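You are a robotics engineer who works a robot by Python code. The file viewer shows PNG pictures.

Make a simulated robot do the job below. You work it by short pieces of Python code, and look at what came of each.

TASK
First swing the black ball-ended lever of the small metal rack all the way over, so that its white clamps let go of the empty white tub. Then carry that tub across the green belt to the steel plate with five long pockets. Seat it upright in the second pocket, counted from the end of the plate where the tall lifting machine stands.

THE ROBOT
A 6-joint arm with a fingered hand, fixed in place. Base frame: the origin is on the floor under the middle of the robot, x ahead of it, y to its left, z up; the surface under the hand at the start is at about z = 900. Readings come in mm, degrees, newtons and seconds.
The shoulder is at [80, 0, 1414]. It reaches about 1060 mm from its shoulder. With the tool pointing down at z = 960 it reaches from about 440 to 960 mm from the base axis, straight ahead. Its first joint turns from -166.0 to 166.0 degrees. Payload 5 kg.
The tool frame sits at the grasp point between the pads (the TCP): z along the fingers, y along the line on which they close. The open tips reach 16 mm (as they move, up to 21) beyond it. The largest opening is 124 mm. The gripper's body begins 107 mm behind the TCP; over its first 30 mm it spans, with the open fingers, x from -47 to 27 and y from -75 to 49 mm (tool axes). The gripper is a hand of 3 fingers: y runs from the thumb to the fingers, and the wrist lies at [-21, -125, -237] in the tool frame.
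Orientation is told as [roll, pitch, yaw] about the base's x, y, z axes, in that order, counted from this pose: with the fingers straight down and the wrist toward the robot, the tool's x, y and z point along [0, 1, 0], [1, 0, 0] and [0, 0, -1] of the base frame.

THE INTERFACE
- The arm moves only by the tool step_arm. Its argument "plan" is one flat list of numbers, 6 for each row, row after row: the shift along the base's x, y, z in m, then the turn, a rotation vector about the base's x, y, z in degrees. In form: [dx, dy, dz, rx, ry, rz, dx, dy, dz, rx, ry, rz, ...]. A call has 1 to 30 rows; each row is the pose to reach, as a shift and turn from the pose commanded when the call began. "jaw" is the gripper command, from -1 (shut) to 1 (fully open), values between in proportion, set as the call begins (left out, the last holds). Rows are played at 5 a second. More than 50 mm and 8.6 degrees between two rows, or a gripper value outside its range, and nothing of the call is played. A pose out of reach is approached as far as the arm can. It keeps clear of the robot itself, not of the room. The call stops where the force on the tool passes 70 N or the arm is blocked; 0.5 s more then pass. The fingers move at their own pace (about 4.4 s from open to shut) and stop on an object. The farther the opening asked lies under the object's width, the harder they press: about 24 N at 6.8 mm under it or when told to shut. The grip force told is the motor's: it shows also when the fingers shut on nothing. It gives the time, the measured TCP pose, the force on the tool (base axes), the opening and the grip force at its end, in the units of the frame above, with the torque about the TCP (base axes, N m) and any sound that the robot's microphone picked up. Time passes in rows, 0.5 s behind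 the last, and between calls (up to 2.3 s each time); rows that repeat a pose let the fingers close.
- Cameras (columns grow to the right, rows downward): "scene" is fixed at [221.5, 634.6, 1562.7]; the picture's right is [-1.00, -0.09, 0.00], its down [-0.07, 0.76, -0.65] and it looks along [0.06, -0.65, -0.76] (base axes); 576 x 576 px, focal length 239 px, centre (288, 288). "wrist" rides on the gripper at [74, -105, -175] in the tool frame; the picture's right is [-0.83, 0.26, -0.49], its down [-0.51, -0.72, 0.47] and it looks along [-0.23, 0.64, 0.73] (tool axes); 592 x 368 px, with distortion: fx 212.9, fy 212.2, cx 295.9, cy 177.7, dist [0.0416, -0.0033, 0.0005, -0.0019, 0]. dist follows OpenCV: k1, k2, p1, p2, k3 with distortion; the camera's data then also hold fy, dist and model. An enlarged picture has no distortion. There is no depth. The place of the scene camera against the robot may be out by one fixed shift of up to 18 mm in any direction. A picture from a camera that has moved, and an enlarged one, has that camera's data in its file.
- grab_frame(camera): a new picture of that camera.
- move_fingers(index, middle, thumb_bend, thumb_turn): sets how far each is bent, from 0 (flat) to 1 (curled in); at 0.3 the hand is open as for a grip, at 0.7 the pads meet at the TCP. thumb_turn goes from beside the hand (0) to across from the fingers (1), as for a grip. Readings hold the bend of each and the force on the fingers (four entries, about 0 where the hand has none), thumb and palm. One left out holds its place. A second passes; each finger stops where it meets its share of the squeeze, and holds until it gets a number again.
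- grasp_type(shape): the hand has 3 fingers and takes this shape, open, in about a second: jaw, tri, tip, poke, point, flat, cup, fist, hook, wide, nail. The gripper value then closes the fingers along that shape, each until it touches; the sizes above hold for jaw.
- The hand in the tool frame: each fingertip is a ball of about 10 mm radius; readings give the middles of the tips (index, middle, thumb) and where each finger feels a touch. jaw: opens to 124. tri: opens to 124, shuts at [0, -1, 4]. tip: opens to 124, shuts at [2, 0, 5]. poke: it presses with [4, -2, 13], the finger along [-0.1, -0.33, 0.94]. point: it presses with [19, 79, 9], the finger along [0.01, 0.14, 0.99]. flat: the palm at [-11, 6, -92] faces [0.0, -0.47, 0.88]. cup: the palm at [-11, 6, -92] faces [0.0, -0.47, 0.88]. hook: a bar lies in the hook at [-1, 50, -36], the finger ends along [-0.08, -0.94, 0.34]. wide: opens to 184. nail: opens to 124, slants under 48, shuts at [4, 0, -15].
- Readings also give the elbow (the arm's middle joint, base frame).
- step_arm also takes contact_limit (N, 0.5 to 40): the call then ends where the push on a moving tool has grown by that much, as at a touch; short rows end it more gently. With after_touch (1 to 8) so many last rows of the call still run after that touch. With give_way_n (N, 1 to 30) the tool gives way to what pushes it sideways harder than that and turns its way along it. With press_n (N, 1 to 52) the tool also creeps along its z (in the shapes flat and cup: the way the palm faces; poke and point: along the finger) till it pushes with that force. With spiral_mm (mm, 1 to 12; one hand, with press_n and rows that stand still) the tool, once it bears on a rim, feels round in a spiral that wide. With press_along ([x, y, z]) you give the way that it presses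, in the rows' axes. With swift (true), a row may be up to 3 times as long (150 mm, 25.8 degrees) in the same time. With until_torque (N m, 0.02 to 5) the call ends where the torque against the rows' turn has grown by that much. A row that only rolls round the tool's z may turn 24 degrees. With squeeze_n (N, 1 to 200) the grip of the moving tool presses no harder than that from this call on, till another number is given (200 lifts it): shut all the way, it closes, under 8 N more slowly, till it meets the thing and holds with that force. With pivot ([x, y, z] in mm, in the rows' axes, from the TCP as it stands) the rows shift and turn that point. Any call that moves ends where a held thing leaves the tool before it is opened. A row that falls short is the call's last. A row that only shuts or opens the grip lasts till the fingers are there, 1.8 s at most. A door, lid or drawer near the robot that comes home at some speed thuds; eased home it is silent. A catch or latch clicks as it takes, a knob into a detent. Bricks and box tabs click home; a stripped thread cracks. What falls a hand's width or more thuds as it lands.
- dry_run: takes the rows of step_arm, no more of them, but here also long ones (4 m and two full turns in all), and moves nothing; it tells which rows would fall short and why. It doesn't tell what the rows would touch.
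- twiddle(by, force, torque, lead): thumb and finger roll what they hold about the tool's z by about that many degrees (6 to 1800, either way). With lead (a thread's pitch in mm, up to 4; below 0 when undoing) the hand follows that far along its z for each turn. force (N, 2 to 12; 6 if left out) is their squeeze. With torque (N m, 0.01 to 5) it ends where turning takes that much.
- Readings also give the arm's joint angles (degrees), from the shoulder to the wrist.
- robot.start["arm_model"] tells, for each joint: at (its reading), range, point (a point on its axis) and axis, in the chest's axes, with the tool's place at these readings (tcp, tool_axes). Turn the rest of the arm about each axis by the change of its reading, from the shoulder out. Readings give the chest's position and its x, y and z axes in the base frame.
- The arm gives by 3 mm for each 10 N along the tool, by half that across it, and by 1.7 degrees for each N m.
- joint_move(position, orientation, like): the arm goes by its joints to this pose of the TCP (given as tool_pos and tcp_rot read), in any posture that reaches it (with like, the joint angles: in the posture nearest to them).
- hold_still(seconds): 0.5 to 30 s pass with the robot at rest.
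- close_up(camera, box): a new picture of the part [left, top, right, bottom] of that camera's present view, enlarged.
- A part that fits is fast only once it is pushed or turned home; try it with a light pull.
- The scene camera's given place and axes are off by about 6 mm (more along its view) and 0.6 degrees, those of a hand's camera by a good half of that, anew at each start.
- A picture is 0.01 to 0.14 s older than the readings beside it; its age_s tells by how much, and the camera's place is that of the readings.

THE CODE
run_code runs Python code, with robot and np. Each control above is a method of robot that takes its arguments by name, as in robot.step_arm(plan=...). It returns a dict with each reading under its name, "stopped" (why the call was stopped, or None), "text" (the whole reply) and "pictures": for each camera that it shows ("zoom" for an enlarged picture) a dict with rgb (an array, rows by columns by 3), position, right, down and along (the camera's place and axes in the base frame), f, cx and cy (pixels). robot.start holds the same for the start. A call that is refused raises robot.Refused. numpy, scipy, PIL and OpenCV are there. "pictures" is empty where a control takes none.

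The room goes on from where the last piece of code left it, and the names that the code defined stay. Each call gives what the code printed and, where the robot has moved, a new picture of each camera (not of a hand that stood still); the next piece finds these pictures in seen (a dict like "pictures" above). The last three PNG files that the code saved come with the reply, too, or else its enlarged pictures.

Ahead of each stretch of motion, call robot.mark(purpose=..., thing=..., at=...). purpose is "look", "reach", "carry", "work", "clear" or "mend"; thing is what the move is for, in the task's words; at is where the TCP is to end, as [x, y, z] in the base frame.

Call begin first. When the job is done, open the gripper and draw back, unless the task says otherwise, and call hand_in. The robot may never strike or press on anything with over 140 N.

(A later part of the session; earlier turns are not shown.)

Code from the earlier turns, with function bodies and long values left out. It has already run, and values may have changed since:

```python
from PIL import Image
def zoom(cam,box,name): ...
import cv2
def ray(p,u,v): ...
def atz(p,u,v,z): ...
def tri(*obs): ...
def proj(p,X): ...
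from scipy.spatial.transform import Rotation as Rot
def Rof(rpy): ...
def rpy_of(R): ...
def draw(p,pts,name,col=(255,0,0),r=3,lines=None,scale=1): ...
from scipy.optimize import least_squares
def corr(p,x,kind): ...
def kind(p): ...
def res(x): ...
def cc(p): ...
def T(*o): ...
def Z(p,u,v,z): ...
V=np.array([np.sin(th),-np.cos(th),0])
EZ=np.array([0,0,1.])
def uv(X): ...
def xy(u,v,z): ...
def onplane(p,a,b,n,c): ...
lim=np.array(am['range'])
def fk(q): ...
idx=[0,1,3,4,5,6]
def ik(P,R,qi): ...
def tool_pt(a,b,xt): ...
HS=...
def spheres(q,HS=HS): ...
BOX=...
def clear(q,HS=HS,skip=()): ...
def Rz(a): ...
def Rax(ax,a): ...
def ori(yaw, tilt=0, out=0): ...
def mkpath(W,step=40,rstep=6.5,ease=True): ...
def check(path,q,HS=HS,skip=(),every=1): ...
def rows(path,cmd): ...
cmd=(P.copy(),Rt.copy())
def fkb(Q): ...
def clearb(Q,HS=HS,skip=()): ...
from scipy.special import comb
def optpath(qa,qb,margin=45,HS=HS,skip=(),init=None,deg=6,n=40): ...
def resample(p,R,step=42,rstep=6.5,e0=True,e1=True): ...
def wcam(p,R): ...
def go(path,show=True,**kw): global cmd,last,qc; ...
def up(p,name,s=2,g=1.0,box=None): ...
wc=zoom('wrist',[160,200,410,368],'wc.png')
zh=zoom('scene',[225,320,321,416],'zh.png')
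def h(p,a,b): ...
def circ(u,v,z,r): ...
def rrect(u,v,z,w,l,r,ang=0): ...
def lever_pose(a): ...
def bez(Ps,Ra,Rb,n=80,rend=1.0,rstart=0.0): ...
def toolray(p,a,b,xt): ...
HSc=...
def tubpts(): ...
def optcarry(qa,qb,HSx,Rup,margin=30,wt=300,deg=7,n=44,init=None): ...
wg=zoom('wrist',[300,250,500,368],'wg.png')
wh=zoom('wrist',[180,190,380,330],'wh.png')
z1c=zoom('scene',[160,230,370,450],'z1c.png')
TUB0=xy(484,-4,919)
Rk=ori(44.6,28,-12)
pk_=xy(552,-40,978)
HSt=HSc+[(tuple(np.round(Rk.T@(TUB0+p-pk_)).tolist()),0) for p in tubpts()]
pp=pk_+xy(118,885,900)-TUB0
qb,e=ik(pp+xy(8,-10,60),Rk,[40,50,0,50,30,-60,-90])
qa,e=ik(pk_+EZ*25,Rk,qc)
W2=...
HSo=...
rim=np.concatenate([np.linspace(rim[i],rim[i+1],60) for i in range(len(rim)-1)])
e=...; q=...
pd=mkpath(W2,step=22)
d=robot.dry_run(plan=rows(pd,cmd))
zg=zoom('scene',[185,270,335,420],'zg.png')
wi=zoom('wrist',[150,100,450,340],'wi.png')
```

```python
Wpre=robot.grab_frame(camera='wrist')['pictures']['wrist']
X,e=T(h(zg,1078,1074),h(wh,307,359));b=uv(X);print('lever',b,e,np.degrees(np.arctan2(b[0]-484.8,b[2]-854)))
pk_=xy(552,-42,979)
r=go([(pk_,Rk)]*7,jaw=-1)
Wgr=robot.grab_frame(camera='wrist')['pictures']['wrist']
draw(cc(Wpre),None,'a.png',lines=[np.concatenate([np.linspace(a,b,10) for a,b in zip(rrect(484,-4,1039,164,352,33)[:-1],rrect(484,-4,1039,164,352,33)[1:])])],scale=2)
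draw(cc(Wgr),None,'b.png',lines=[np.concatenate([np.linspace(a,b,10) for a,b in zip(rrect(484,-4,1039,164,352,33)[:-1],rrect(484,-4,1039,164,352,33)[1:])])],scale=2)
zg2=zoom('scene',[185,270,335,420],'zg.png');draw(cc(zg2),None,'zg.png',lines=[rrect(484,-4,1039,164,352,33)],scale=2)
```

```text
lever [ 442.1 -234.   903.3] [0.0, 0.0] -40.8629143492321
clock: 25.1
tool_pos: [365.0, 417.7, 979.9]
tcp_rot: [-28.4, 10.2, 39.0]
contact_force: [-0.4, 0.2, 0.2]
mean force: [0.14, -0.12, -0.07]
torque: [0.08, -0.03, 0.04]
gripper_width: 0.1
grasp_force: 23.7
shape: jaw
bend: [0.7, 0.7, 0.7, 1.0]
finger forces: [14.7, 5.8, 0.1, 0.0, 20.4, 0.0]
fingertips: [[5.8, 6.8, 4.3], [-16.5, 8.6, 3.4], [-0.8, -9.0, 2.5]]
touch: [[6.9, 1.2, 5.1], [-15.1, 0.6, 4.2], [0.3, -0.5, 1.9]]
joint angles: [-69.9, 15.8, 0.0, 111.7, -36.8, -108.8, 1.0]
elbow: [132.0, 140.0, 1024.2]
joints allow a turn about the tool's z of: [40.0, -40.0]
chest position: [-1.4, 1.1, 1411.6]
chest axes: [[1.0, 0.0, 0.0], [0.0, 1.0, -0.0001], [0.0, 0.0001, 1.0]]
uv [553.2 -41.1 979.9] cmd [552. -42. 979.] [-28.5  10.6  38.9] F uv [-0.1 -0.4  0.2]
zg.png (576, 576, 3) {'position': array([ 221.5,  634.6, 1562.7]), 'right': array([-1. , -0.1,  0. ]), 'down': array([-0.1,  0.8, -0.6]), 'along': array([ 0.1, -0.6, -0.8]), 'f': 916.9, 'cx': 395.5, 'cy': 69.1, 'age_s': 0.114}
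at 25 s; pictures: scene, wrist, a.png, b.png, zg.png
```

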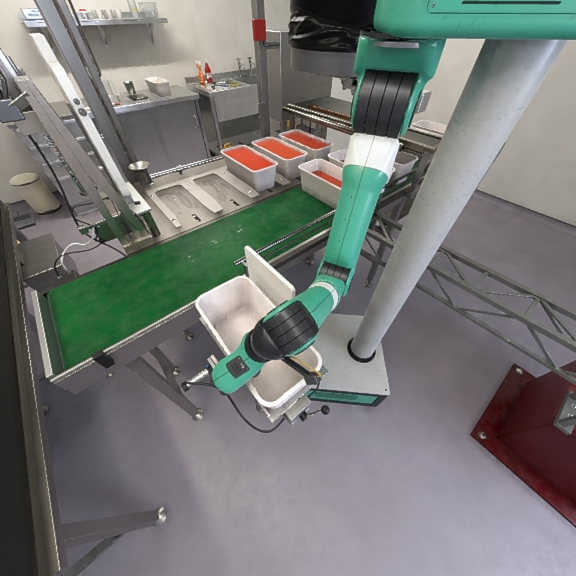

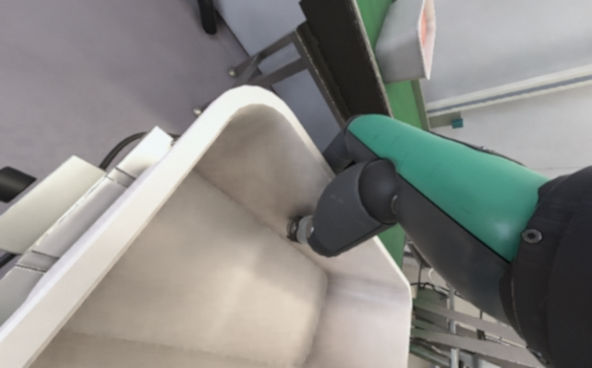

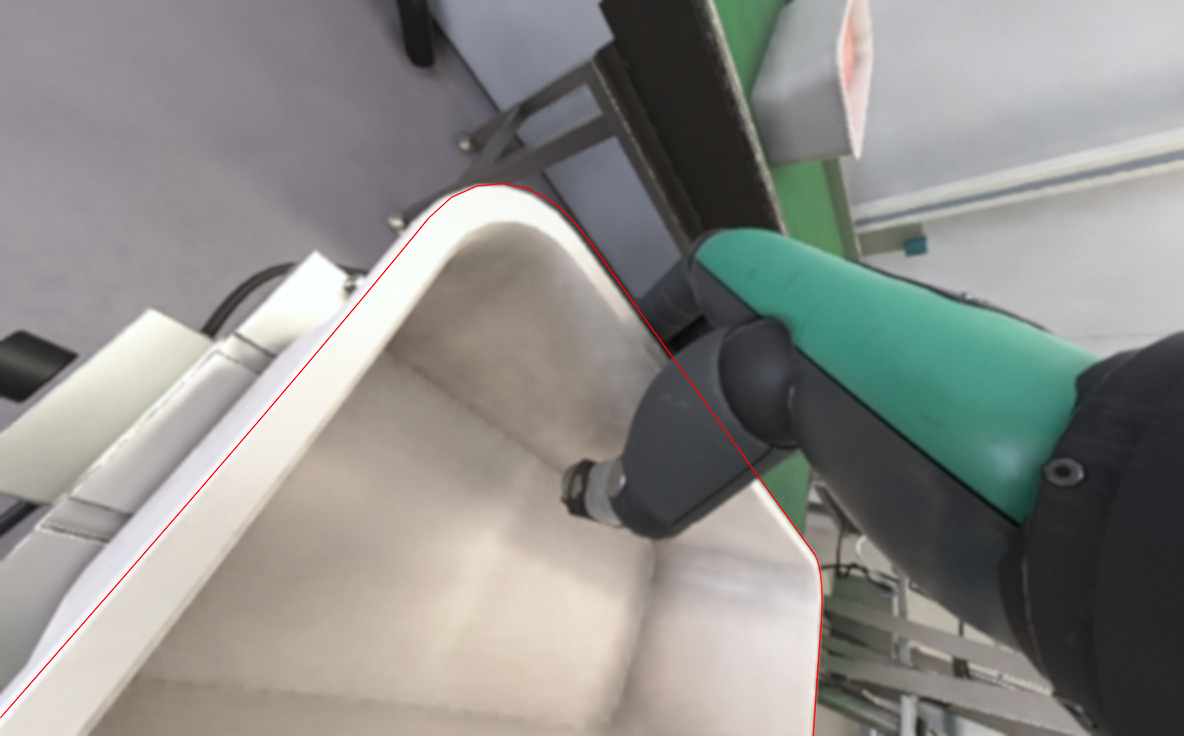

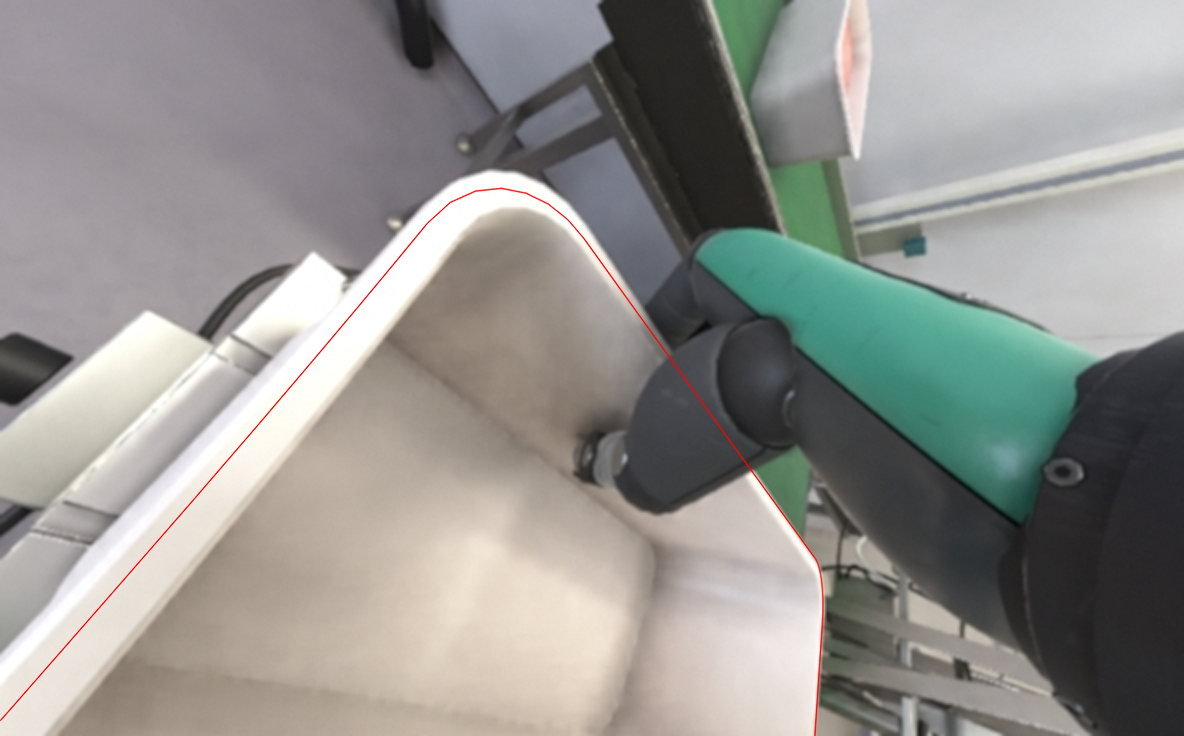

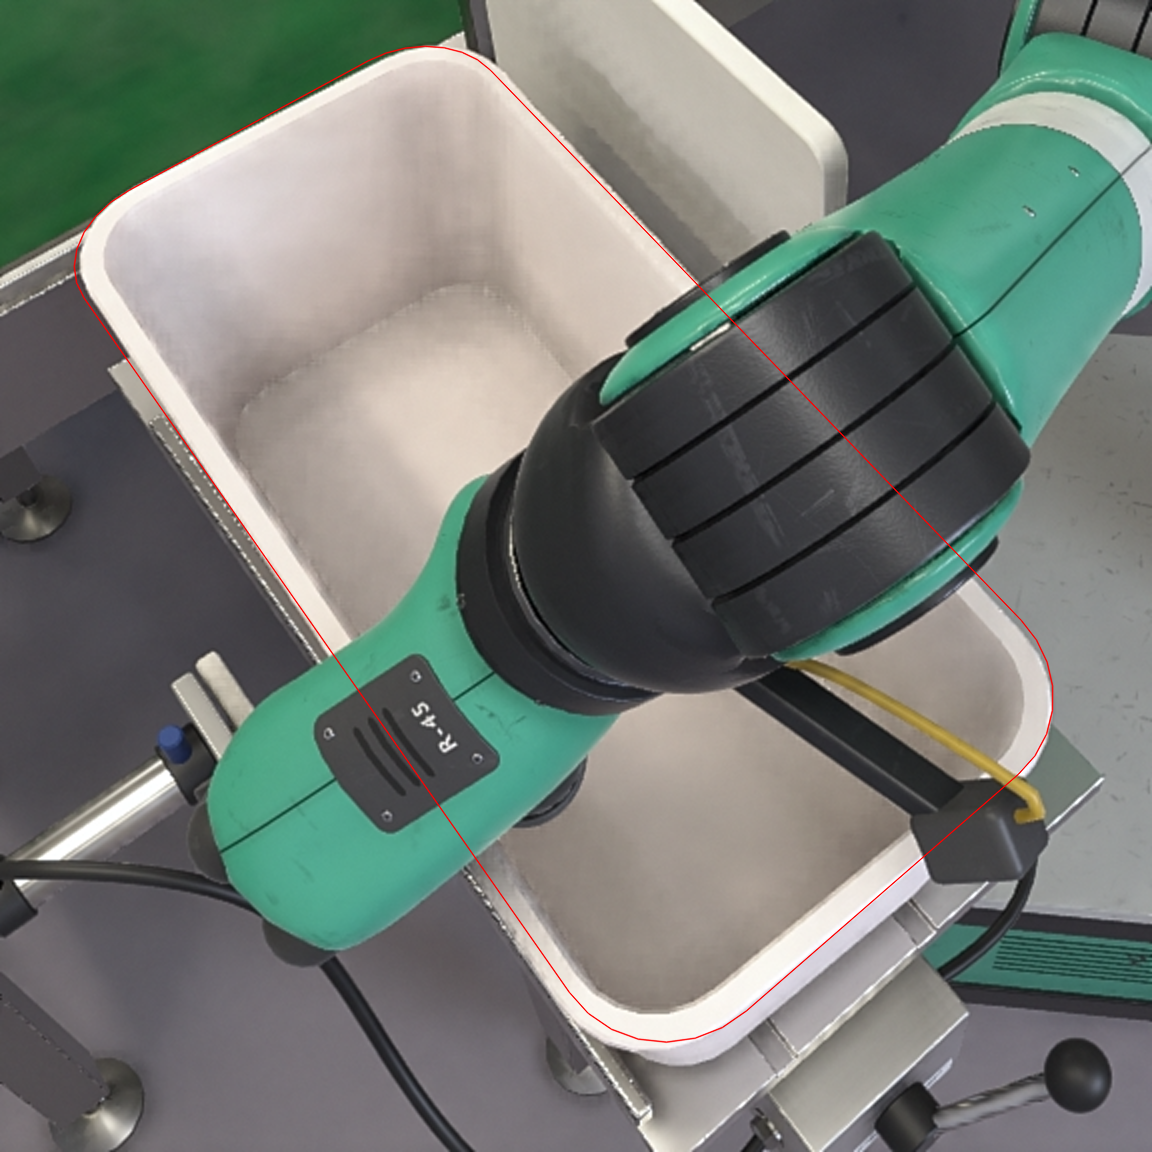

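```python
def Rd(a,b,c,base=None): return Rot.from_rotvec(np.radians(xy(a,b,c))).as_matrix()@(Rk if base is None else base)
pl=xy(559,-38,1045);Rl=Rd(0,7,4)
pe=resample(*bez([pk_,pk_+EZ*40,pl],Rk,Rl,rstart=.2),step=14,rstep=2.5)
check(pe,qc,HSt,('tub',))
d=robot.dry_run(plan=rows(pe,cmd));print(d['text'])
assert 'every row is in reach' in d['text']
robot.mark(purpose='carry',thing='empty white tub',at=(pk_+xy(118,892,900)-TUB0).tolist())
r=go(pe)
Wl=robot.grab_frame(camera='wrist')['pictures']['wrist'];up(Wl,'a.png')
zl=zoom('scene',[170,250,340,420],'zl.png');up(zl,'zl.png')
```

```text
0 [552. -42. 983.] [ -69.8   16.2  112.1  -36.9 -109.7    0.3] 0.0 (0, 'rack', '(131.0, -5.0, -2.0)')
1 [552.2 -41.9 991. ] [ -69.8   16.8  112.6  -37.1 -110.6   -0.5] 0.0 (0, 'rack', '(131.0, -130.0, 25.0)')
2 [ 552.7  -41.6 1003.1] [ -69.8   17.5  113.7  -37.5 -111.6   -1.6] 0.0 (11, 'rack', '(-105.0, -104.0, 148.0)')
3 [ 553.7  -41.  1014.7] [ -70.    17.4  115.6  -38.  -111.2   -2.7] 0.0 (19, 'rack', '(-105.0, -104.0, 148.0)')
4 [ 554.8  -40.4 1024. ] [ -70.2   17.   117.5  -38.2 -110.3   -3.6] 0.0 (24, 'rack', '(131.0, -130.0, 25.0)')
5 [ 556.4  -39.5 1033.5] [ -70.3   16.7  119.3  -38.4 -109.4   -4.5] 0.0 (27, 'cylR', '(-38.0, 14.0, 86.0)')
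6 [ 558.   -38.6 1041.1] [ -70.3   16.8  120.3  -38.5 -109.    -5.2] 0.0 (24, 'cylR', '(-38.0, 14.0, 86.0)')
7 [ 559.  -38. 1045.] [ -70.2   17.1  120.5  -38.6 -109.2   -5.6] 0.0 (24, 'cylR', '(-38.0, 14.0, 86.0)')
every row is in reach
fingertips at the last pose, as now bent (base frame): [[374.0, 427.0, 1038.0], [389.0, 415.0, 1049.0], [366.0, 412.0, 1044.0]]
clock: 27.2
tool_pos: [371.2, 421.0, 1044.9]
tcp_rot: [-28.1, 3.8, 42.8]
contact_force: [0.4, 0.3, -1.5]
torque: [0.13, -0.02, 0.01]
gripper_width: 0.4
grasp_force: 24.2
shape: jaw
bend: [0.7, 0.71, 0.7, 1.0]
finger forces: [16.6, 4.7, 0.0, 0.0, 21.5, 0.0]
fingertips: [[5.8, 6.8, 4.3], [-14.9, 8.3, 3.6], [-0.8, -9.0, 2.5]]
touch: [[6.3, 1.0, 6.2], [-15.3, 1.3, 4.2], [-0.9, -2.2, 2.0]]
joint angles: [-70.4, 17.3, 0.0, 120.0, -38.8, -109.3, -5.3]
elbow: [133.7, 155.2, 1026.7]
joints allow a turn about the tool's z of: [50.0, -30.0]
chest position: [-1.4, 1.2, 1411.6]
chest axes: [[1.0, 0.0, 0.0], [0.0, 1.0, -0.0001], [0.0, 0.0001, 1.0]]
uv [ 559.9  -39.1 1044.9] cmd [ 559.  -38. 1045.] [-28.1   3.6  43. ] F uv [ 0.5  0.1 -1.5]
zl.png (576, 576, 3) {'position': array([ 221.5,  634.6, 1562.7]), 'right': array([-1. , -0.1,  0. ]), 'down': array([-0.1,  0.8, -0.6]), 'along': array([ 0.1, -0.6, -0.8]), 'f': 809.0, 'cx': 399.8, 'cy': 128.8, 'age_s': 0.099}
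at 27 s; pictures: scene, wrist, a.png, zl.png
```

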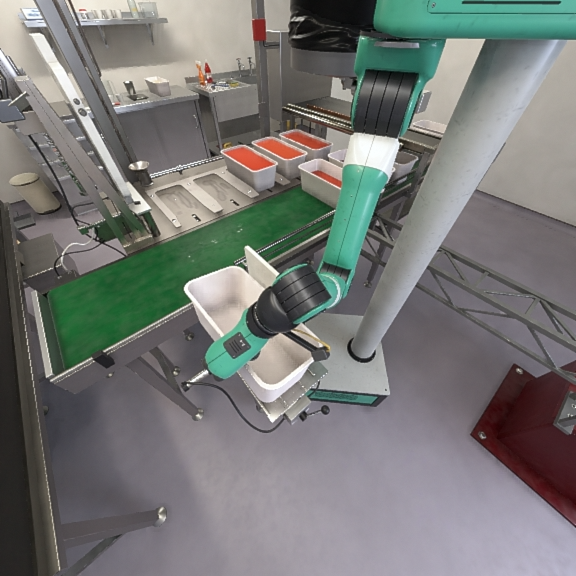

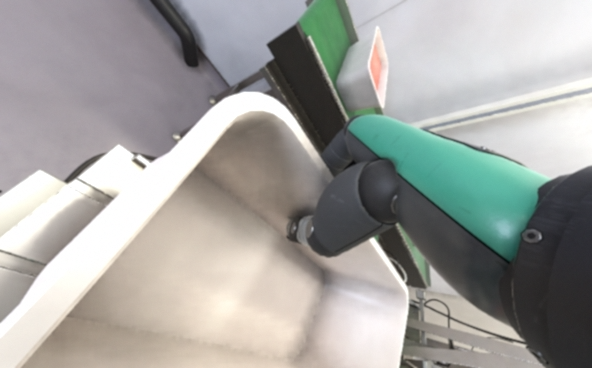

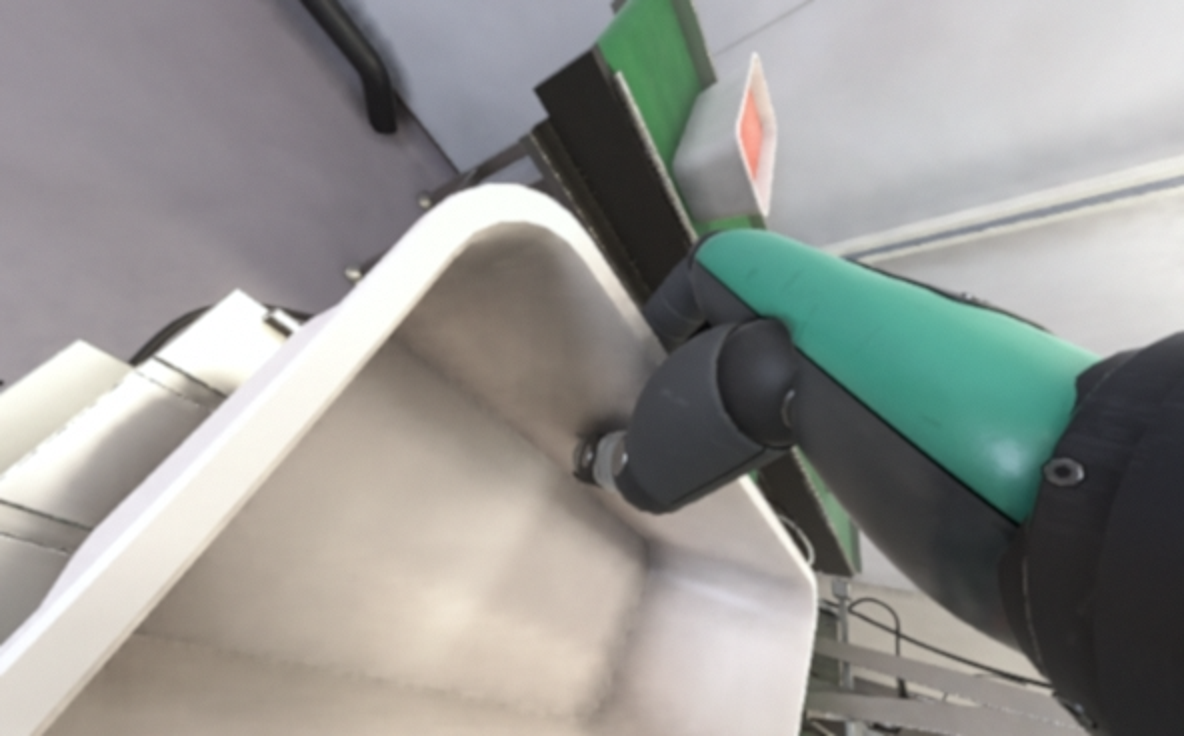

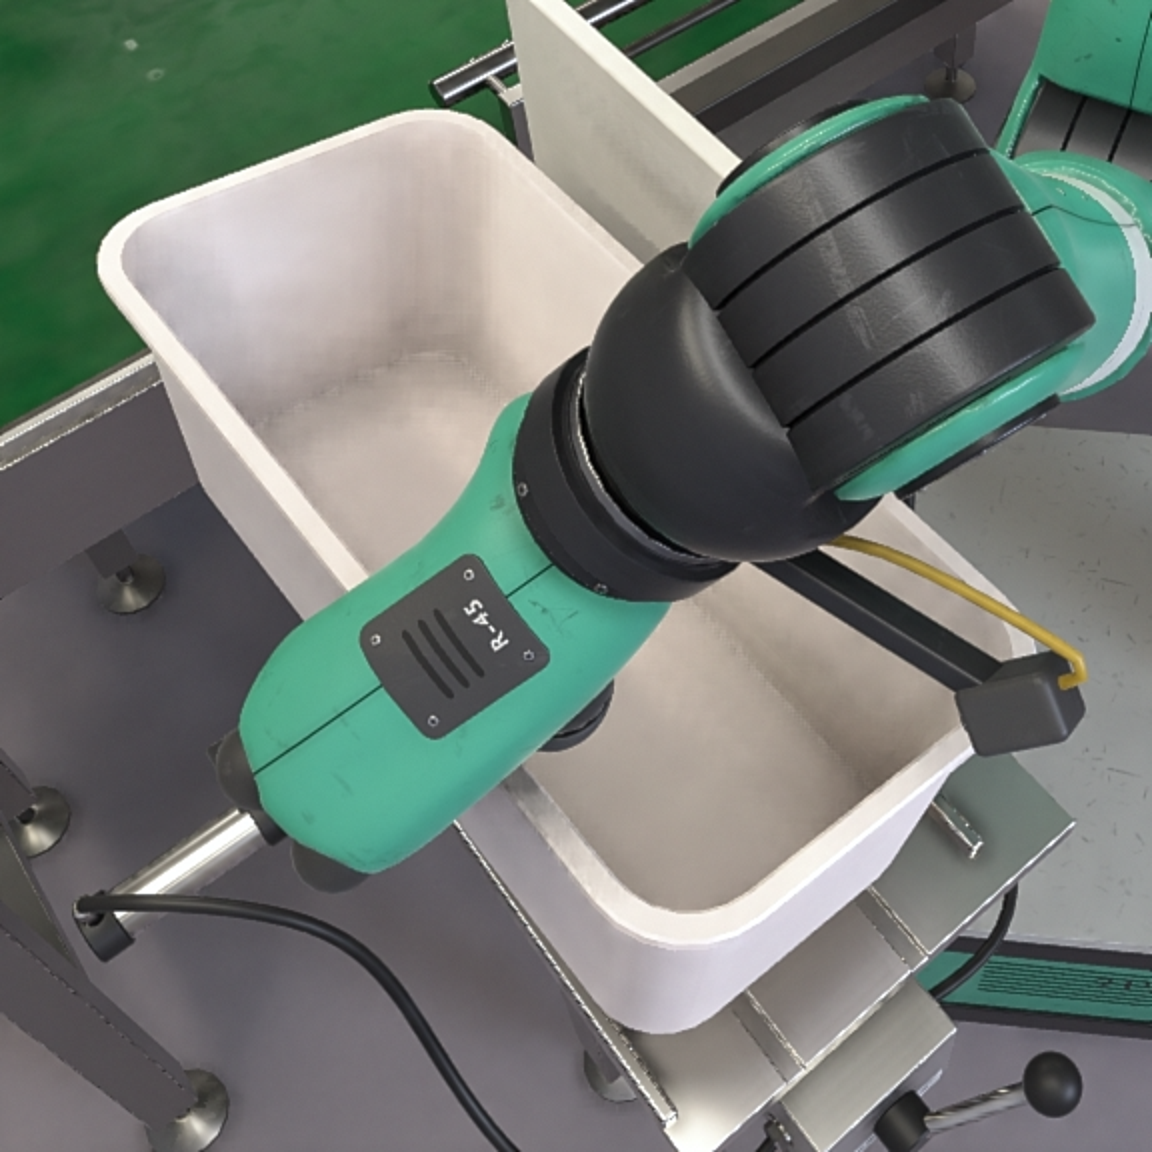

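```python
def dens(c,k=25): return np.concatenate([np.linspace(a,b,k,endpoint=False) for a,b in zip(c[:-1],c[1:])]+[c[-1:]])
CUR={'out':dens(rrect(0,0,120,163.5,352.5,33)),'in':dens(rrect(0,0,120,145,335,24)),'floor':dens(rrect(0,0,3,124,319,20)),'bot':dens(rrect(0,0,1,129,324,24))}
def d2c(P2,q):
    a=P2[:-1];b=P2[1:];ab=b-a;t=np.clip(((q-a)*ab).sum(1)/np.maximum((ab*ab).sum(1),1e-9),0,1)
    e=q-(a+ab*t[:,None]);i=np.nanargmin((e*e).sum(1));return np.sign(ab[i,0]*e[i,1]-ab[i,1]*e[i,0])*np.linalg.norm(e[i])
def pcurve(c,X):
    P2=proj(c,X);Y=X-c['position'];bad=(Y@c['along'])/np.linalg.norm(Y,axis=1)<0.42;P2[bad]=np.nan;return P2
def fittub(obs,p0,Rr0):
    def f(x):
        R=Rot.from_rotvec(np.radians(x[3:])).as_matrix()@Rr0;r=[]
        for p,cv,pts,s in obs:
            P2=pcurve(cc(p),CUR[cv]@R.T+p0+x[:3])
            r+=[d2c(P2,np.array(q)/2)/s for q in pts]
        return np.r_[r,x*0.01]
    s=least_squares(f,np.zeros(6),loss='soft_l1',diff_step=None,x_scale=1)
    R=Rot.from_rotvec(np.radians(s.x[3:])).as_matrix()@Rr0
    print('tub',uv(p0+s.x[:3]),'rot uvz',uv(np.degrees(Rot.from_matrix(R).as_rotvec())),'rms',np.sqrt(np.mean(s.fun**2)).round(2))
    return p0+s.x[:3],R
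def drawtub(p,pos,R,name,cvs=('out','floor'),extra=[],g=1.0):
    c=cc(p);im=cv2.resize(np.ascontiguousarray(p['rgb']),None,fx=2,fy=2,interpolation=cv2.INTER_CUBIC)
    im=(255*(im/255.)**g).astype(np.uint8)
    for X,col in [(CUR[k]@R.T+pos,(255,0,0)) for k in cvs]+[(np.array(e),(0,0,255)) for e in extra]:
        P2=pcurve(c,X)*2
        for a,b in zip(P2[:-1],P2[1:]):
            if np.isfinite(a+b).all(): cv2.line(im,tuple(np.round(a*16).astype(int).tolist()),tuple(np.round(b*16).astype(int).tolist()),col,1,cv2.LINE_AA,4)
    Image.fromarray(im).save(name)
Pn=np.array(last['tool_pos']);Rn=Rof(last['tcp_rot'])
Rr=Rn@Rk.T;p0=Pn+Rr@(TUB0-pk_);print(uv(p0),uv(np.degrees(Rot.from_matrix(Rr).as_rotvec())))
obs=[(zl,'out',[(200,186),(330,138),(540,170),(620,246),(910,510),(990,583),(820,878),(920,786)],1),(zl,'in',[(200,380),(340,545),(560,810),(600,860)],1.5),(Wl,'out',[(600,250),(635,302),(775,508),(812,640),(803,720),(380,268),(500,183)],1),(Wl,'floor',[(440,378),(540,452),(200,648),(500,703),(630,640)],2)]
tp_,tR=fittub(obs,p0,Rr)
drawtub(zl,tp_,tR,'zl.png',('out','floor','bot'));drawtub(Wl,tp_,tR,'a.png')
Gp=Rn.T@(tp_-Pn);GR=Rn.T@tR
print('sag',uv(np.degrees(Rot.from_matrix(Rk@GR).as_rotvec())))
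```

```text
[502.2   3.1 977.4] [-0.   6.8  3.8]
tub [504.9  -0.5 974.5] rot uvz [1.  9.6 2.7] rms 1.52
sag [ 0.8  2.8 -1.2]
at 27 s; pictures: zl.png, a.png
```

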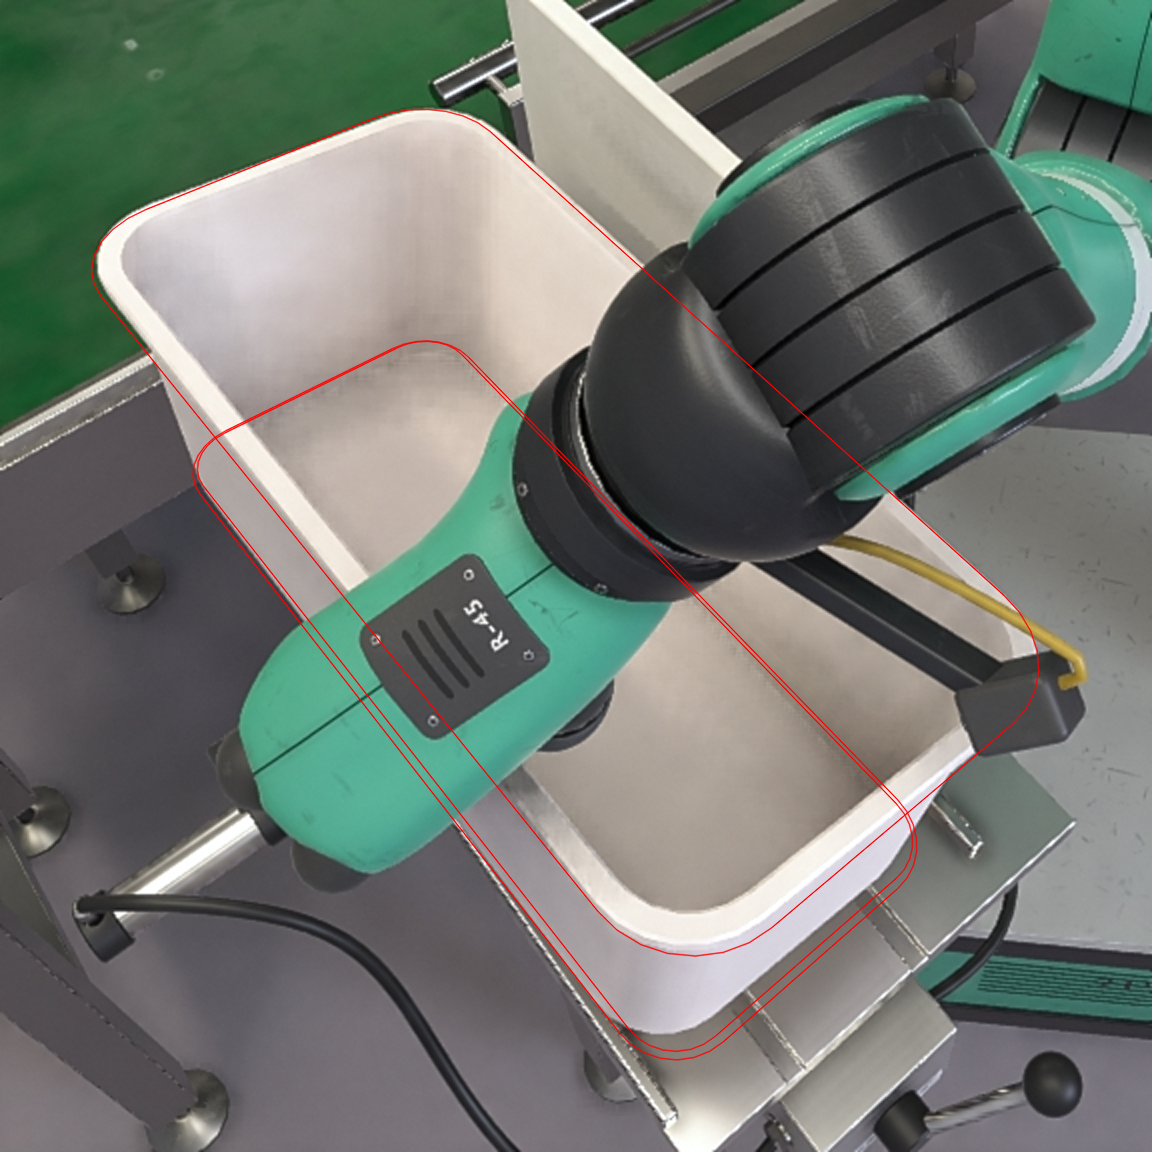

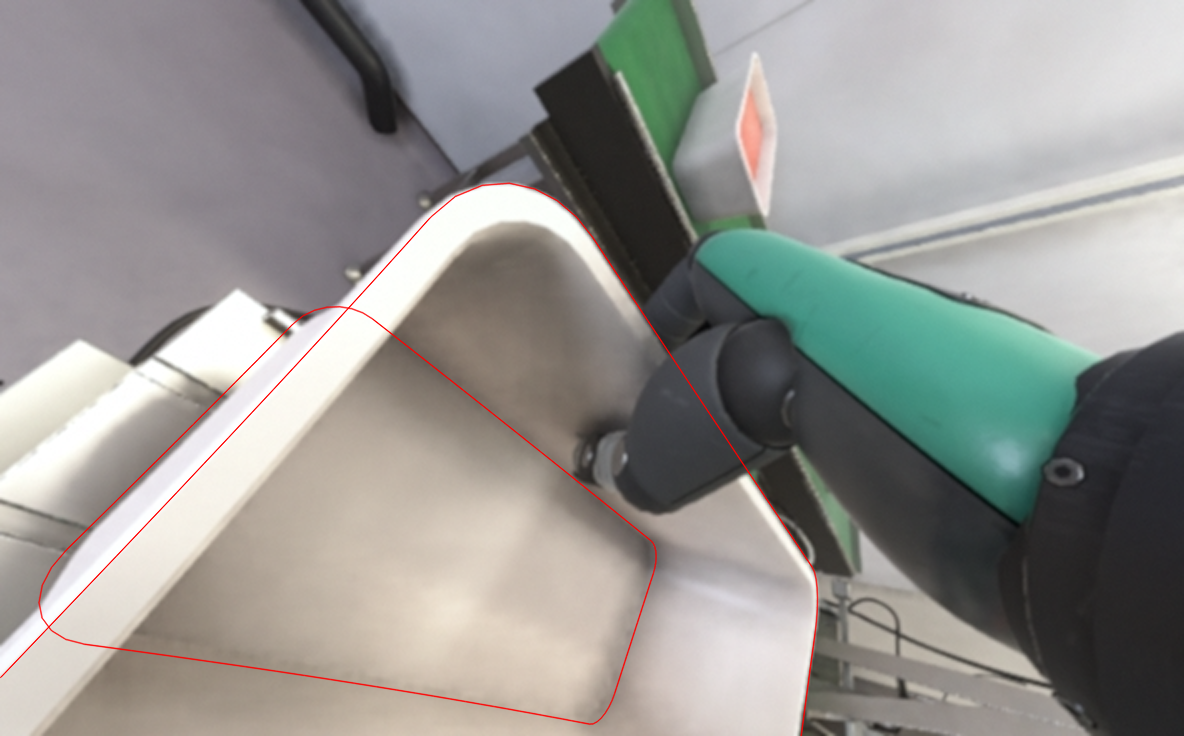

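```python
HSt=HSc+[(tuple(np.round(Gp+GR@p).tolist()),0) for p in tubpts()]
def hand_for(tpos,tRot=np.eye(3)):
    R=tRot@GR.T;return tpos-R@Gp,R
pb_,Rb_=hand_for(xy(124,872,958))
qa,e=ik(*cmd,qc);qb,e=ik(pb_,Rb_,[40,50,0,50,30,-60,-90]);print(qb,e,clear(qb,HSt,('tub',)))
print('final',ik(*hand_for(xy(118,900,898)),qb))
def optcarry2(qa,qb,HSx,Rup,margin=34,wt=110,deg=7,n=44,ws=4):
    t=np.linspace(0,1,n);B=np.stack([comb(deg,k)*t**k*(1-t)**(deg-k) for k in range(deg+1)],1)
    def Qof(x):
        Q=np.zeros((n,7));Q[:,idx]=B@np.vstack([qa[idx],x.reshape(-1,6),qb[idx]]);return Q
    d0=clearb(np.array([qa,qb]),HSx,('tub',))[0]
    m=np.minimum(margin,np.minimum(d0[0]+t[:,None]*120,d0[1]+(1-t[:,None])*120))
    def f(x):
        Q=Qof(x);d,p,R=clearb(Q,HSx,('tub',))
        dr=Rot.from_matrix(R[1:]@R[:-1].transpose(0,2,1)).as_rotvec()
        ql=np.maximum(0,np.maximum(lim[idx,0]+5-Q[:,idx],Q[:,idx]-lim[idx,1]+6))
        return np.r_[np.diff(p,axis=0).ravel(),ws*np.diff(p,2,axis=0).ravel(),300*dr.ravel(),2*np.diff(Q,axis=0).ravel(),7*np.maximum(0,m-d).ravel(),40*ql.ravel(),wt*(R@Rup)[:,:2].ravel()]
    s=least_squares(f,np.linspace(qa[idx],qb[idx],deg+1)[1:-1].ravel(),max_nfev=60)
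    return Qof(s.x),s.cost
Q,cst=optcarry2(qa,qb,HSt,GR@EZ);print(cst)
p_,R_,_=fkb(Q);pf=resample(p_,R_,step=42)
print(len(pf));q=qc
for p,R in pf:
    q,e=ik(p,R,q);print(uv(p),uv(np.degrees(Rot.from_matrix(R@GR).as_rotvec())),q[idx],clear(q,HSc,('tub',)),clear(q,HSt,('tub',))[:2])
print(robot.dry_run(plan=rows(pf[:30],cmd))['text'])
```

```text
[ 39.3  45.8   0.   67.   20.3 -83.4 -89.4] 4.870373807119556e-11 (37, 'belt', '(136.0, -123.0, 27.0)')
final (array([ 40.1,  48.8,   0. ,  51.9,  21.6, -72.3, -94.5]), np.float64(2.1139485473819896e-11))
28726.107473660155
27
[ 560.2  -30.6 1050.9] [ 0.4 11.8  2.8] [ -69.9   16.3  122.   -39.5 -107.8   -5.9] (31, 'cylL', 'fore0.2') (23, 'cylR')
[ 562.5  -15.9 1062.7] [-0.8 15.9  2.8] [ -69.4   14.6  124.8  -41.1 -104.7   -6.3] (33, 'board', 'fore0.5') (31, 'cylR')
[ 565.2   17.7 1083.7] [-1.3 20.4  2.5] [ -66.    13.   129.3  -40.6 -101.5   -8.3] (31, 'board', 'fore0.5') (31, 'board')
[ 566.3   55.2 1100.8] [-0.6 22.3  1.9] [ -60.6   12.8  132.7  -36.9 -100.7  -11.3] (31, 'board', 'fore0.5') (31, 'board')
[ 565.8   94.  1114.7] [ 0.5 22.8  1.4] [ -54.2   13.6  135.2  -32.  -101.4  -14.8] (34, 'board', 'fore0.5') (33, 'board')
[ 563.4  133.5 1126.4] [ 1.3 22.5  1. ] [ -47.6   14.9  136.7  -26.6 -102.8  -18.5] (34, 'board', 'fore0.4') (34, 'board')
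[ 558.9  173.3 1136.3] [ 1.8 21.8  0.7] [ -40.9   16.5  137.4  -21.6 -104.5  -22.1] (33, 'cylL', 'upper1.0') (33, 'cylL')
[ 552.4  213.2 1144.1] [ 1.7 20.7  0.3] [ -34.6   18.3  137.3  -17.2 -106.3  -25.6] (34, 'board', 'fore0.3') (34, 'board')
[ 543.5  253.1 1149.4] [ 1.2 19.2 -0.5] [ -28.9   20.   136.5  -14.  -107.8  -28.9] (33, 'board', 'fore0.3') (33, 'board')
[ 532.9  292.9 1152. ] [ 0.4 17.4 -1.8] [ -23.7   21.7  135.1  -11.9 -109.   -31.9] (33, 'board', 'fore0.3') (33, 'board')
[ 520.4  332.1 1151.5] [-0.6 15.1 -3.7] [ -19.2   23.1  133.   -11.1 -109.7  -34.7] (33, 'board', 'fore0.3') (31, 'board')
[ 506.   370.6 1147.7] [-1.6 12.5 -6.1] [ -15.2   24.4  130.5  -11.3 -110.1  -37.1] (35, 'board', 'fore0.3') (35, 'board')
[ 489.3  407.6 1140.5] [-2.5  9.5 -8.9] [ -11.5   25.3  127.6  -12.1 -110.   -39.3] (36, 'board', 'fore0.3') (36, 'board')
[ 470.4  443.  1130.8] [ -2.9   6.4 -11.3] [  -7.9   26.1  124.4  -12.8 -109.7  -41.5] (42, 'board', 'fore0.3') (42, 'lift')
[ 449.7  476.9 1119.9] [ -2.8   3.5 -12.8] [  -3.9   26.7  121.3  -12.2 -109.3  -44. ] (47, 'rail', 'upper1.0') (47, 'rail')
[ 427.6  510.  1109.1] [ -2.    1.3 -13.1] [   0.6   27.5  118.3  -10.  -108.7  -47. ] (40, 'rail', 'upper1.0') (40, 'rail')
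[ 404.9  543.1 1099.5] [ -0.8  -0.1 -12.2] [   5.5   28.3  115.2   -6.5 -107.8  -50.4] (35, 'rail', 'upper1.0') (35, 'rail')
[ 382.   576.3 1091. ] [  0.2  -0.7 -10.7] [  10.5   29.3  112.    -2.3 -106.5  -54.3] (34, 'rail', 'upper1.0') (34, 'rail')
[ 359.2  609.8 1083.3] [ 0.9 -0.7 -8.8] [  15.3   30.5  108.5    2.1 -104.6  -58.4] (37, 'rail', 'upper1.0') (37, 'rail')
[ 336.6  643.4 1075.6] [ 1.1 -0.4 -7. ] [  19.8   31.7  104.6    6.  -102.2  -62.6] (42, 'rail', 'upper1.0') (42, 'rail')
[ 314.   677.  1067.3] [ 0.8  0.  -5.5] [ 23.8  33.  100.2   9.2 -99.2 -66.9] (48, 'rail', 'upper1.0') (48, 'rail')
[ 291.2  710.  1057.9] [ 0.2  0.2 -4.5] [ 27.3  34.5  95.3  11.7 -96.  -71. ] (55, 'rail', 'upper1.0') (55, 'rail')
[ 267.6  742.2 1047.4] [-0.3  0.1 -3.7] [ 30.5  36.3  89.9  13.6 -92.6 -75.1] (64, 'rail', 'upper1.0') (64, 'rail')
[ 242.8  773.3 1036.6] [-0.5 -0.1 -3. ] [ 33.4  38.7  83.6  15.4 -89.5 -79.2] (77, 'rail', 'upper1.0') (56, 'belt')
[ 216.9  803.9 1026.8] [-0.3 -0.2 -1.8] [ 36.4  41.8  76.1  17.6 -86.7 -83.8] (85, 'belt', '(8, 10, 5)') (46, 'belt')
[ 199.9  824.6 1020.7] [-0.  -0.1 -0.7] [ 38.4  44.4  70.2  19.4 -84.6 -87.4] (79, 'belt', '(8, 10, 5)') (41, 'belt')
[ 191.6  835.1 1017.5] [-0.  0. -0.] [ 39.3  45.8  67.   20.3 -83.4 -89.4] (74, 'filler', 'upper0.6') (37, 'belt')
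every row is in reach
fingertips at the last pose, as now bent (base frame): [[725.0, -453.0, 1009.0], [740.0, -465.0, 1020.0], [717.0, -468.0, 1019.0]]
at 27 s; pictures: scene, wrist
```

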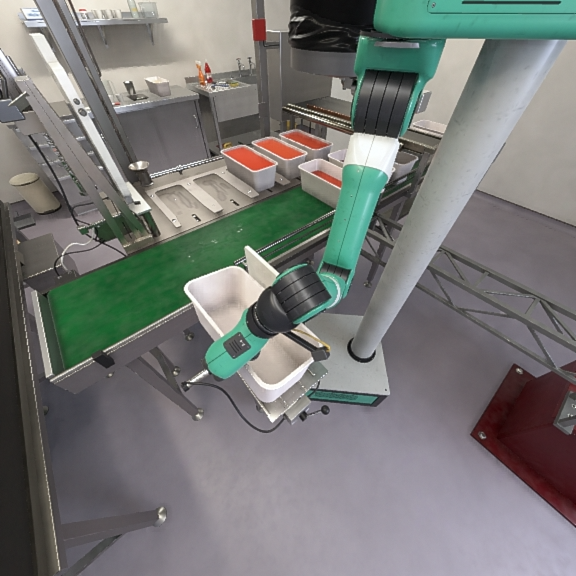

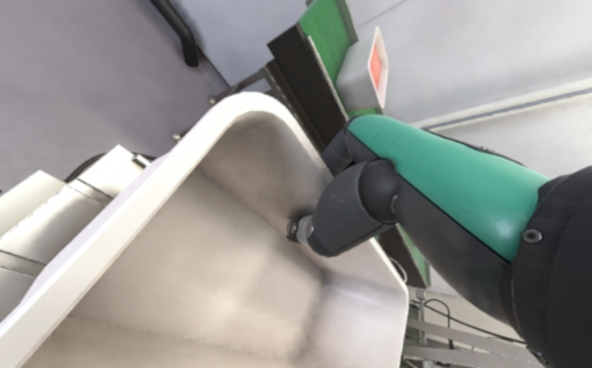

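```python
Q,cst=optcarry2(qa,qb,HSt,GR@EZ,margin=28,wt=170)
p_,R_,_=fkb(Q);pf=resample(p_,R_,step=39,rstep=5)
if len(pf)>30: pf=resample(p_,R_,step=42,rstep=6)
print(len(pf));q=qc;mn=1e9
for p,R in pf:
    q,e=ik(p,R,q);c=clear(q,HSt,('tub',));mn=min(mn,c[0]);print(uv(p),uv(np.degrees(Rot.from_matrix(R@GR).as_rotvec())),q[idx],c[:2])
d=robot.dry_run(plan=rows(pf,cmd));print(d['text'])
assert 'every row is in reach' in d['text'] and mn>=19
r=go(pf)
Wm=robot.grab_frame(camera='wrist')['pictures']['wrist'];up(Wm,'a.png')
zm=zoom('scene',[165,125,275,235],'zm.png');up(zm,'zm.png')
```

```text
28
[ 559.4  -28.9 1052.3] [ 0.3 11.3  2.8] [ -69.7   16.6  122.   -39.4 -108.4   -6.5] (26, 'cylR')
[ 560.1   -9.1 1066.1] [-0.7 13.8  2.7] [ -68.2   15.7  124.8  -40.2 -107.    -8.4] (30, 'board')
[ 560.4   25.8 1083.1] [-0.6 15.7  2.6] [ -63.9   15.1  128.7  -38.2 -106.2  -11.7] (25, 'board')
[ 559.8   62.2 1096.4] [ 0.1 16.5  2.6] [ -58.6   15.1  131.7  -34.5 -106.2  -15.3] (26, 'board')
[ 558.3   99.4 1107.1] [ 0.8 16.7  2.6] [ -52.6   15.6  133.8  -30.  -106.7  -19. ] (26, 'board')
[ 555.8  137.1 1116. ] [ 1.1 16.5  2.5] [ -46.6   16.4  135.   -25.7 -107.4  -22.5] (27, 'cylL')
[ 552.2  175.1 1123.1] [ 1.1 16.1  2.2] [ -40.7   17.5  135.5  -21.7 -108.2  -25.7] (28, 'board')
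[ 547.4  213.2 1128.4] [ 0.9 15.3  1.6] [ -35.2   18.7  135.1  -18.4 -108.8  -28.8] (28, 'board')
[ 541.2  251.4 1131.7] [ 0.4 14.3  0.5] [ -30.    20.   134.1  -15.9 -109.4  -31.5] (27, 'board')
[ 533.2  289.4 1132.9] [-0.2 12.9 -1.1] [ -25.2   21.3  132.5  -14.2 -109.8  -33.9] (26, 'board')
[ 523.5  326.9 1132. ] [-0.8 11.1 -3. ] [ -20.8   22.6  130.5  -13.2 -110.   -36. ] (24, 'board')
[ 511.2  363.6 1128.6] [-1.2  9.1 -5.4] [ -16.8   23.8  128.   -12.8 -110.1  -37.9] (27, 'board')
[ 496.5  399.  1123.1] [-1.5  6.9 -7.8] [ -12.9   24.8  125.4  -12.7 -110.   -39.6] (29, 'board')
[ 479.1  432.9 1115.6] [-1.6  4.7 -9.9] [  -9.1   25.6  122.8  -12.5 -109.7  -41.4] (27, 'lift')
[ 459.3  465.  1106.5] [ -1.3   2.6 -11.4] [  -5.1   26.1  120.3  -11.6 -109.2  -43.5] (43, 'lift')
[ 438.   495.9 1096.7] [ -0.8   1.  -11.9] [  -0.9   26.4  117.9   -9.7 -108.4  -46.1] (41, 'rail')
[ 415.9  526.3 1087. ] [ -0.2  -0.1 -11.4] [   3.6   26.7  115.7   -6.7 -107.2  -49.3] (35, 'rail')
[ 393.8  556.9 1078.2] [  0.3  -0.6 -10.1] [   8.2   27.1  113.3   -3.1 -105.6  -53. ] (30, 'rail')
[ 372.   588.1 1070.4] [ 0.6 -0.6 -8.5] [  12.8   27.8  110.6    0.7 -103.7  -57. ] (28, 'rail')
[ 350.4  619.5 1063.4] [ 0.6 -0.4 -6.8] [  17.2   28.7  107.4    4.4 -101.5  -61.2] (30, 'rail')
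[ 328.8  651.1 1057.1] [ 0.4 -0.1 -5.4] [ 21.2  30.  103.7   7.6 -99.1 -65.3] (35, 'rail')
[ 306.9  682.6 1050.9] [ 0.   0.2 -4.3] [ 24.9  31.6  99.5  10.3 -96.7 -69.2] (42, 'rail')
[ 284.5  713.7 1044.7] [-0.2  0.2 -3.5] [ 28.2  33.5  94.7  12.6 -94.2 -72.9] (51, 'rail')
[ 261.6  744.3 1038. ] [-0.3  0.1 -3. ] [ 31.2  35.8  89.2  14.4 -91.7 -76.5] (57, 'belt')
[ 238.3  774.6 1031.1] [-0.2 -0.1 -2.5] [ 34.   38.6  82.8  16.  -89.3 -80.1] (51, 'belt')
[ 214.9  804.7 1024. ] [ 0.1 -0.2 -1.6] [ 36.7  42.   75.4  17.9 -86.6 -84.2] (44, 'belt')
[ 199.4  824.9 1019.6] [ 0.1 -0.1 -0.6] [ 38.5  44.5  69.9  19.4 -84.5 -87.5] (39, 'belt')
[ 191.6  835.1 1017.5] [-0.  0. -0.] [ 39.3  45.8  67.   20.3 -83.4 -89.4] (37, 'belt')
every row is in reach
fingertips at the last pose, as now bent (base frame): [[725.0, -453.0, 1009.0], [740.0, -465.0, 1020.0], [717.0, -468.0, 1019.0]]
clock: 33.1
tool_pos: [723.1, -459.0, 1017.8]
tcp_rot: [-29.7, 13.5, 39.8]
contact_force: [0.1, -0.2, -1.9]
torque: [0.14, -0.02, 0.0]
gripper_width: 0.4
grasp_force: 24.3
shape: jaw
bend: [0.7, 0.7, 0.7, 1.0]
finger forces: [15.9, 5.7, 0.0, 0.0, 21.4, 0.1]
fingertips: [[11.1, 7.3, 5.4], [-14.9, 8.3, 3.6], [0.3, -10.9, 2.9]]
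touch: [[10.8, -0.3, 5.4], [-15.7, 0.6, 5.2], [1.5, -3.1, 1.3]]
joint angles: [39.2, 45.4, 0.0, 67.6, 20.0, -83.5, -89.1]
elbow: [328.8, -204.5, 1151.9]
joints allow a turn about the tool's z of: [190.0, -50.0]
the forearm leant on something, up to 4 N
chest position: [-1.3, 0.9, 1411.6]
chest axes: [[1.0, 0.0001, -0.0001], [-0.0001, 1.0, 0.0001], [0.0001, -0.0001, 1.0]]
uv [ 192.6  834.5 1017.8] cmd [ 191.6  835.1 1017.5] [-29.6  13.3  39.9] F uv [-0.1  0.2 -1.9]
zm.png (576, 576, 3) {'position': array([ 221.5,  634.6, 1562.7]), 'right': array([-1. , -0.1,  0. ]), 'down': array([-0.1,  0.8, -0.6]), 'along': array([ 0.1, -0.6, -0.8]), 'f': 1250.3, 'cx': 644.1, 'cy': 853.5, 'age_s': 0.119}
at 33 s; pictures: scene, wrist, a.png, zm.png
```

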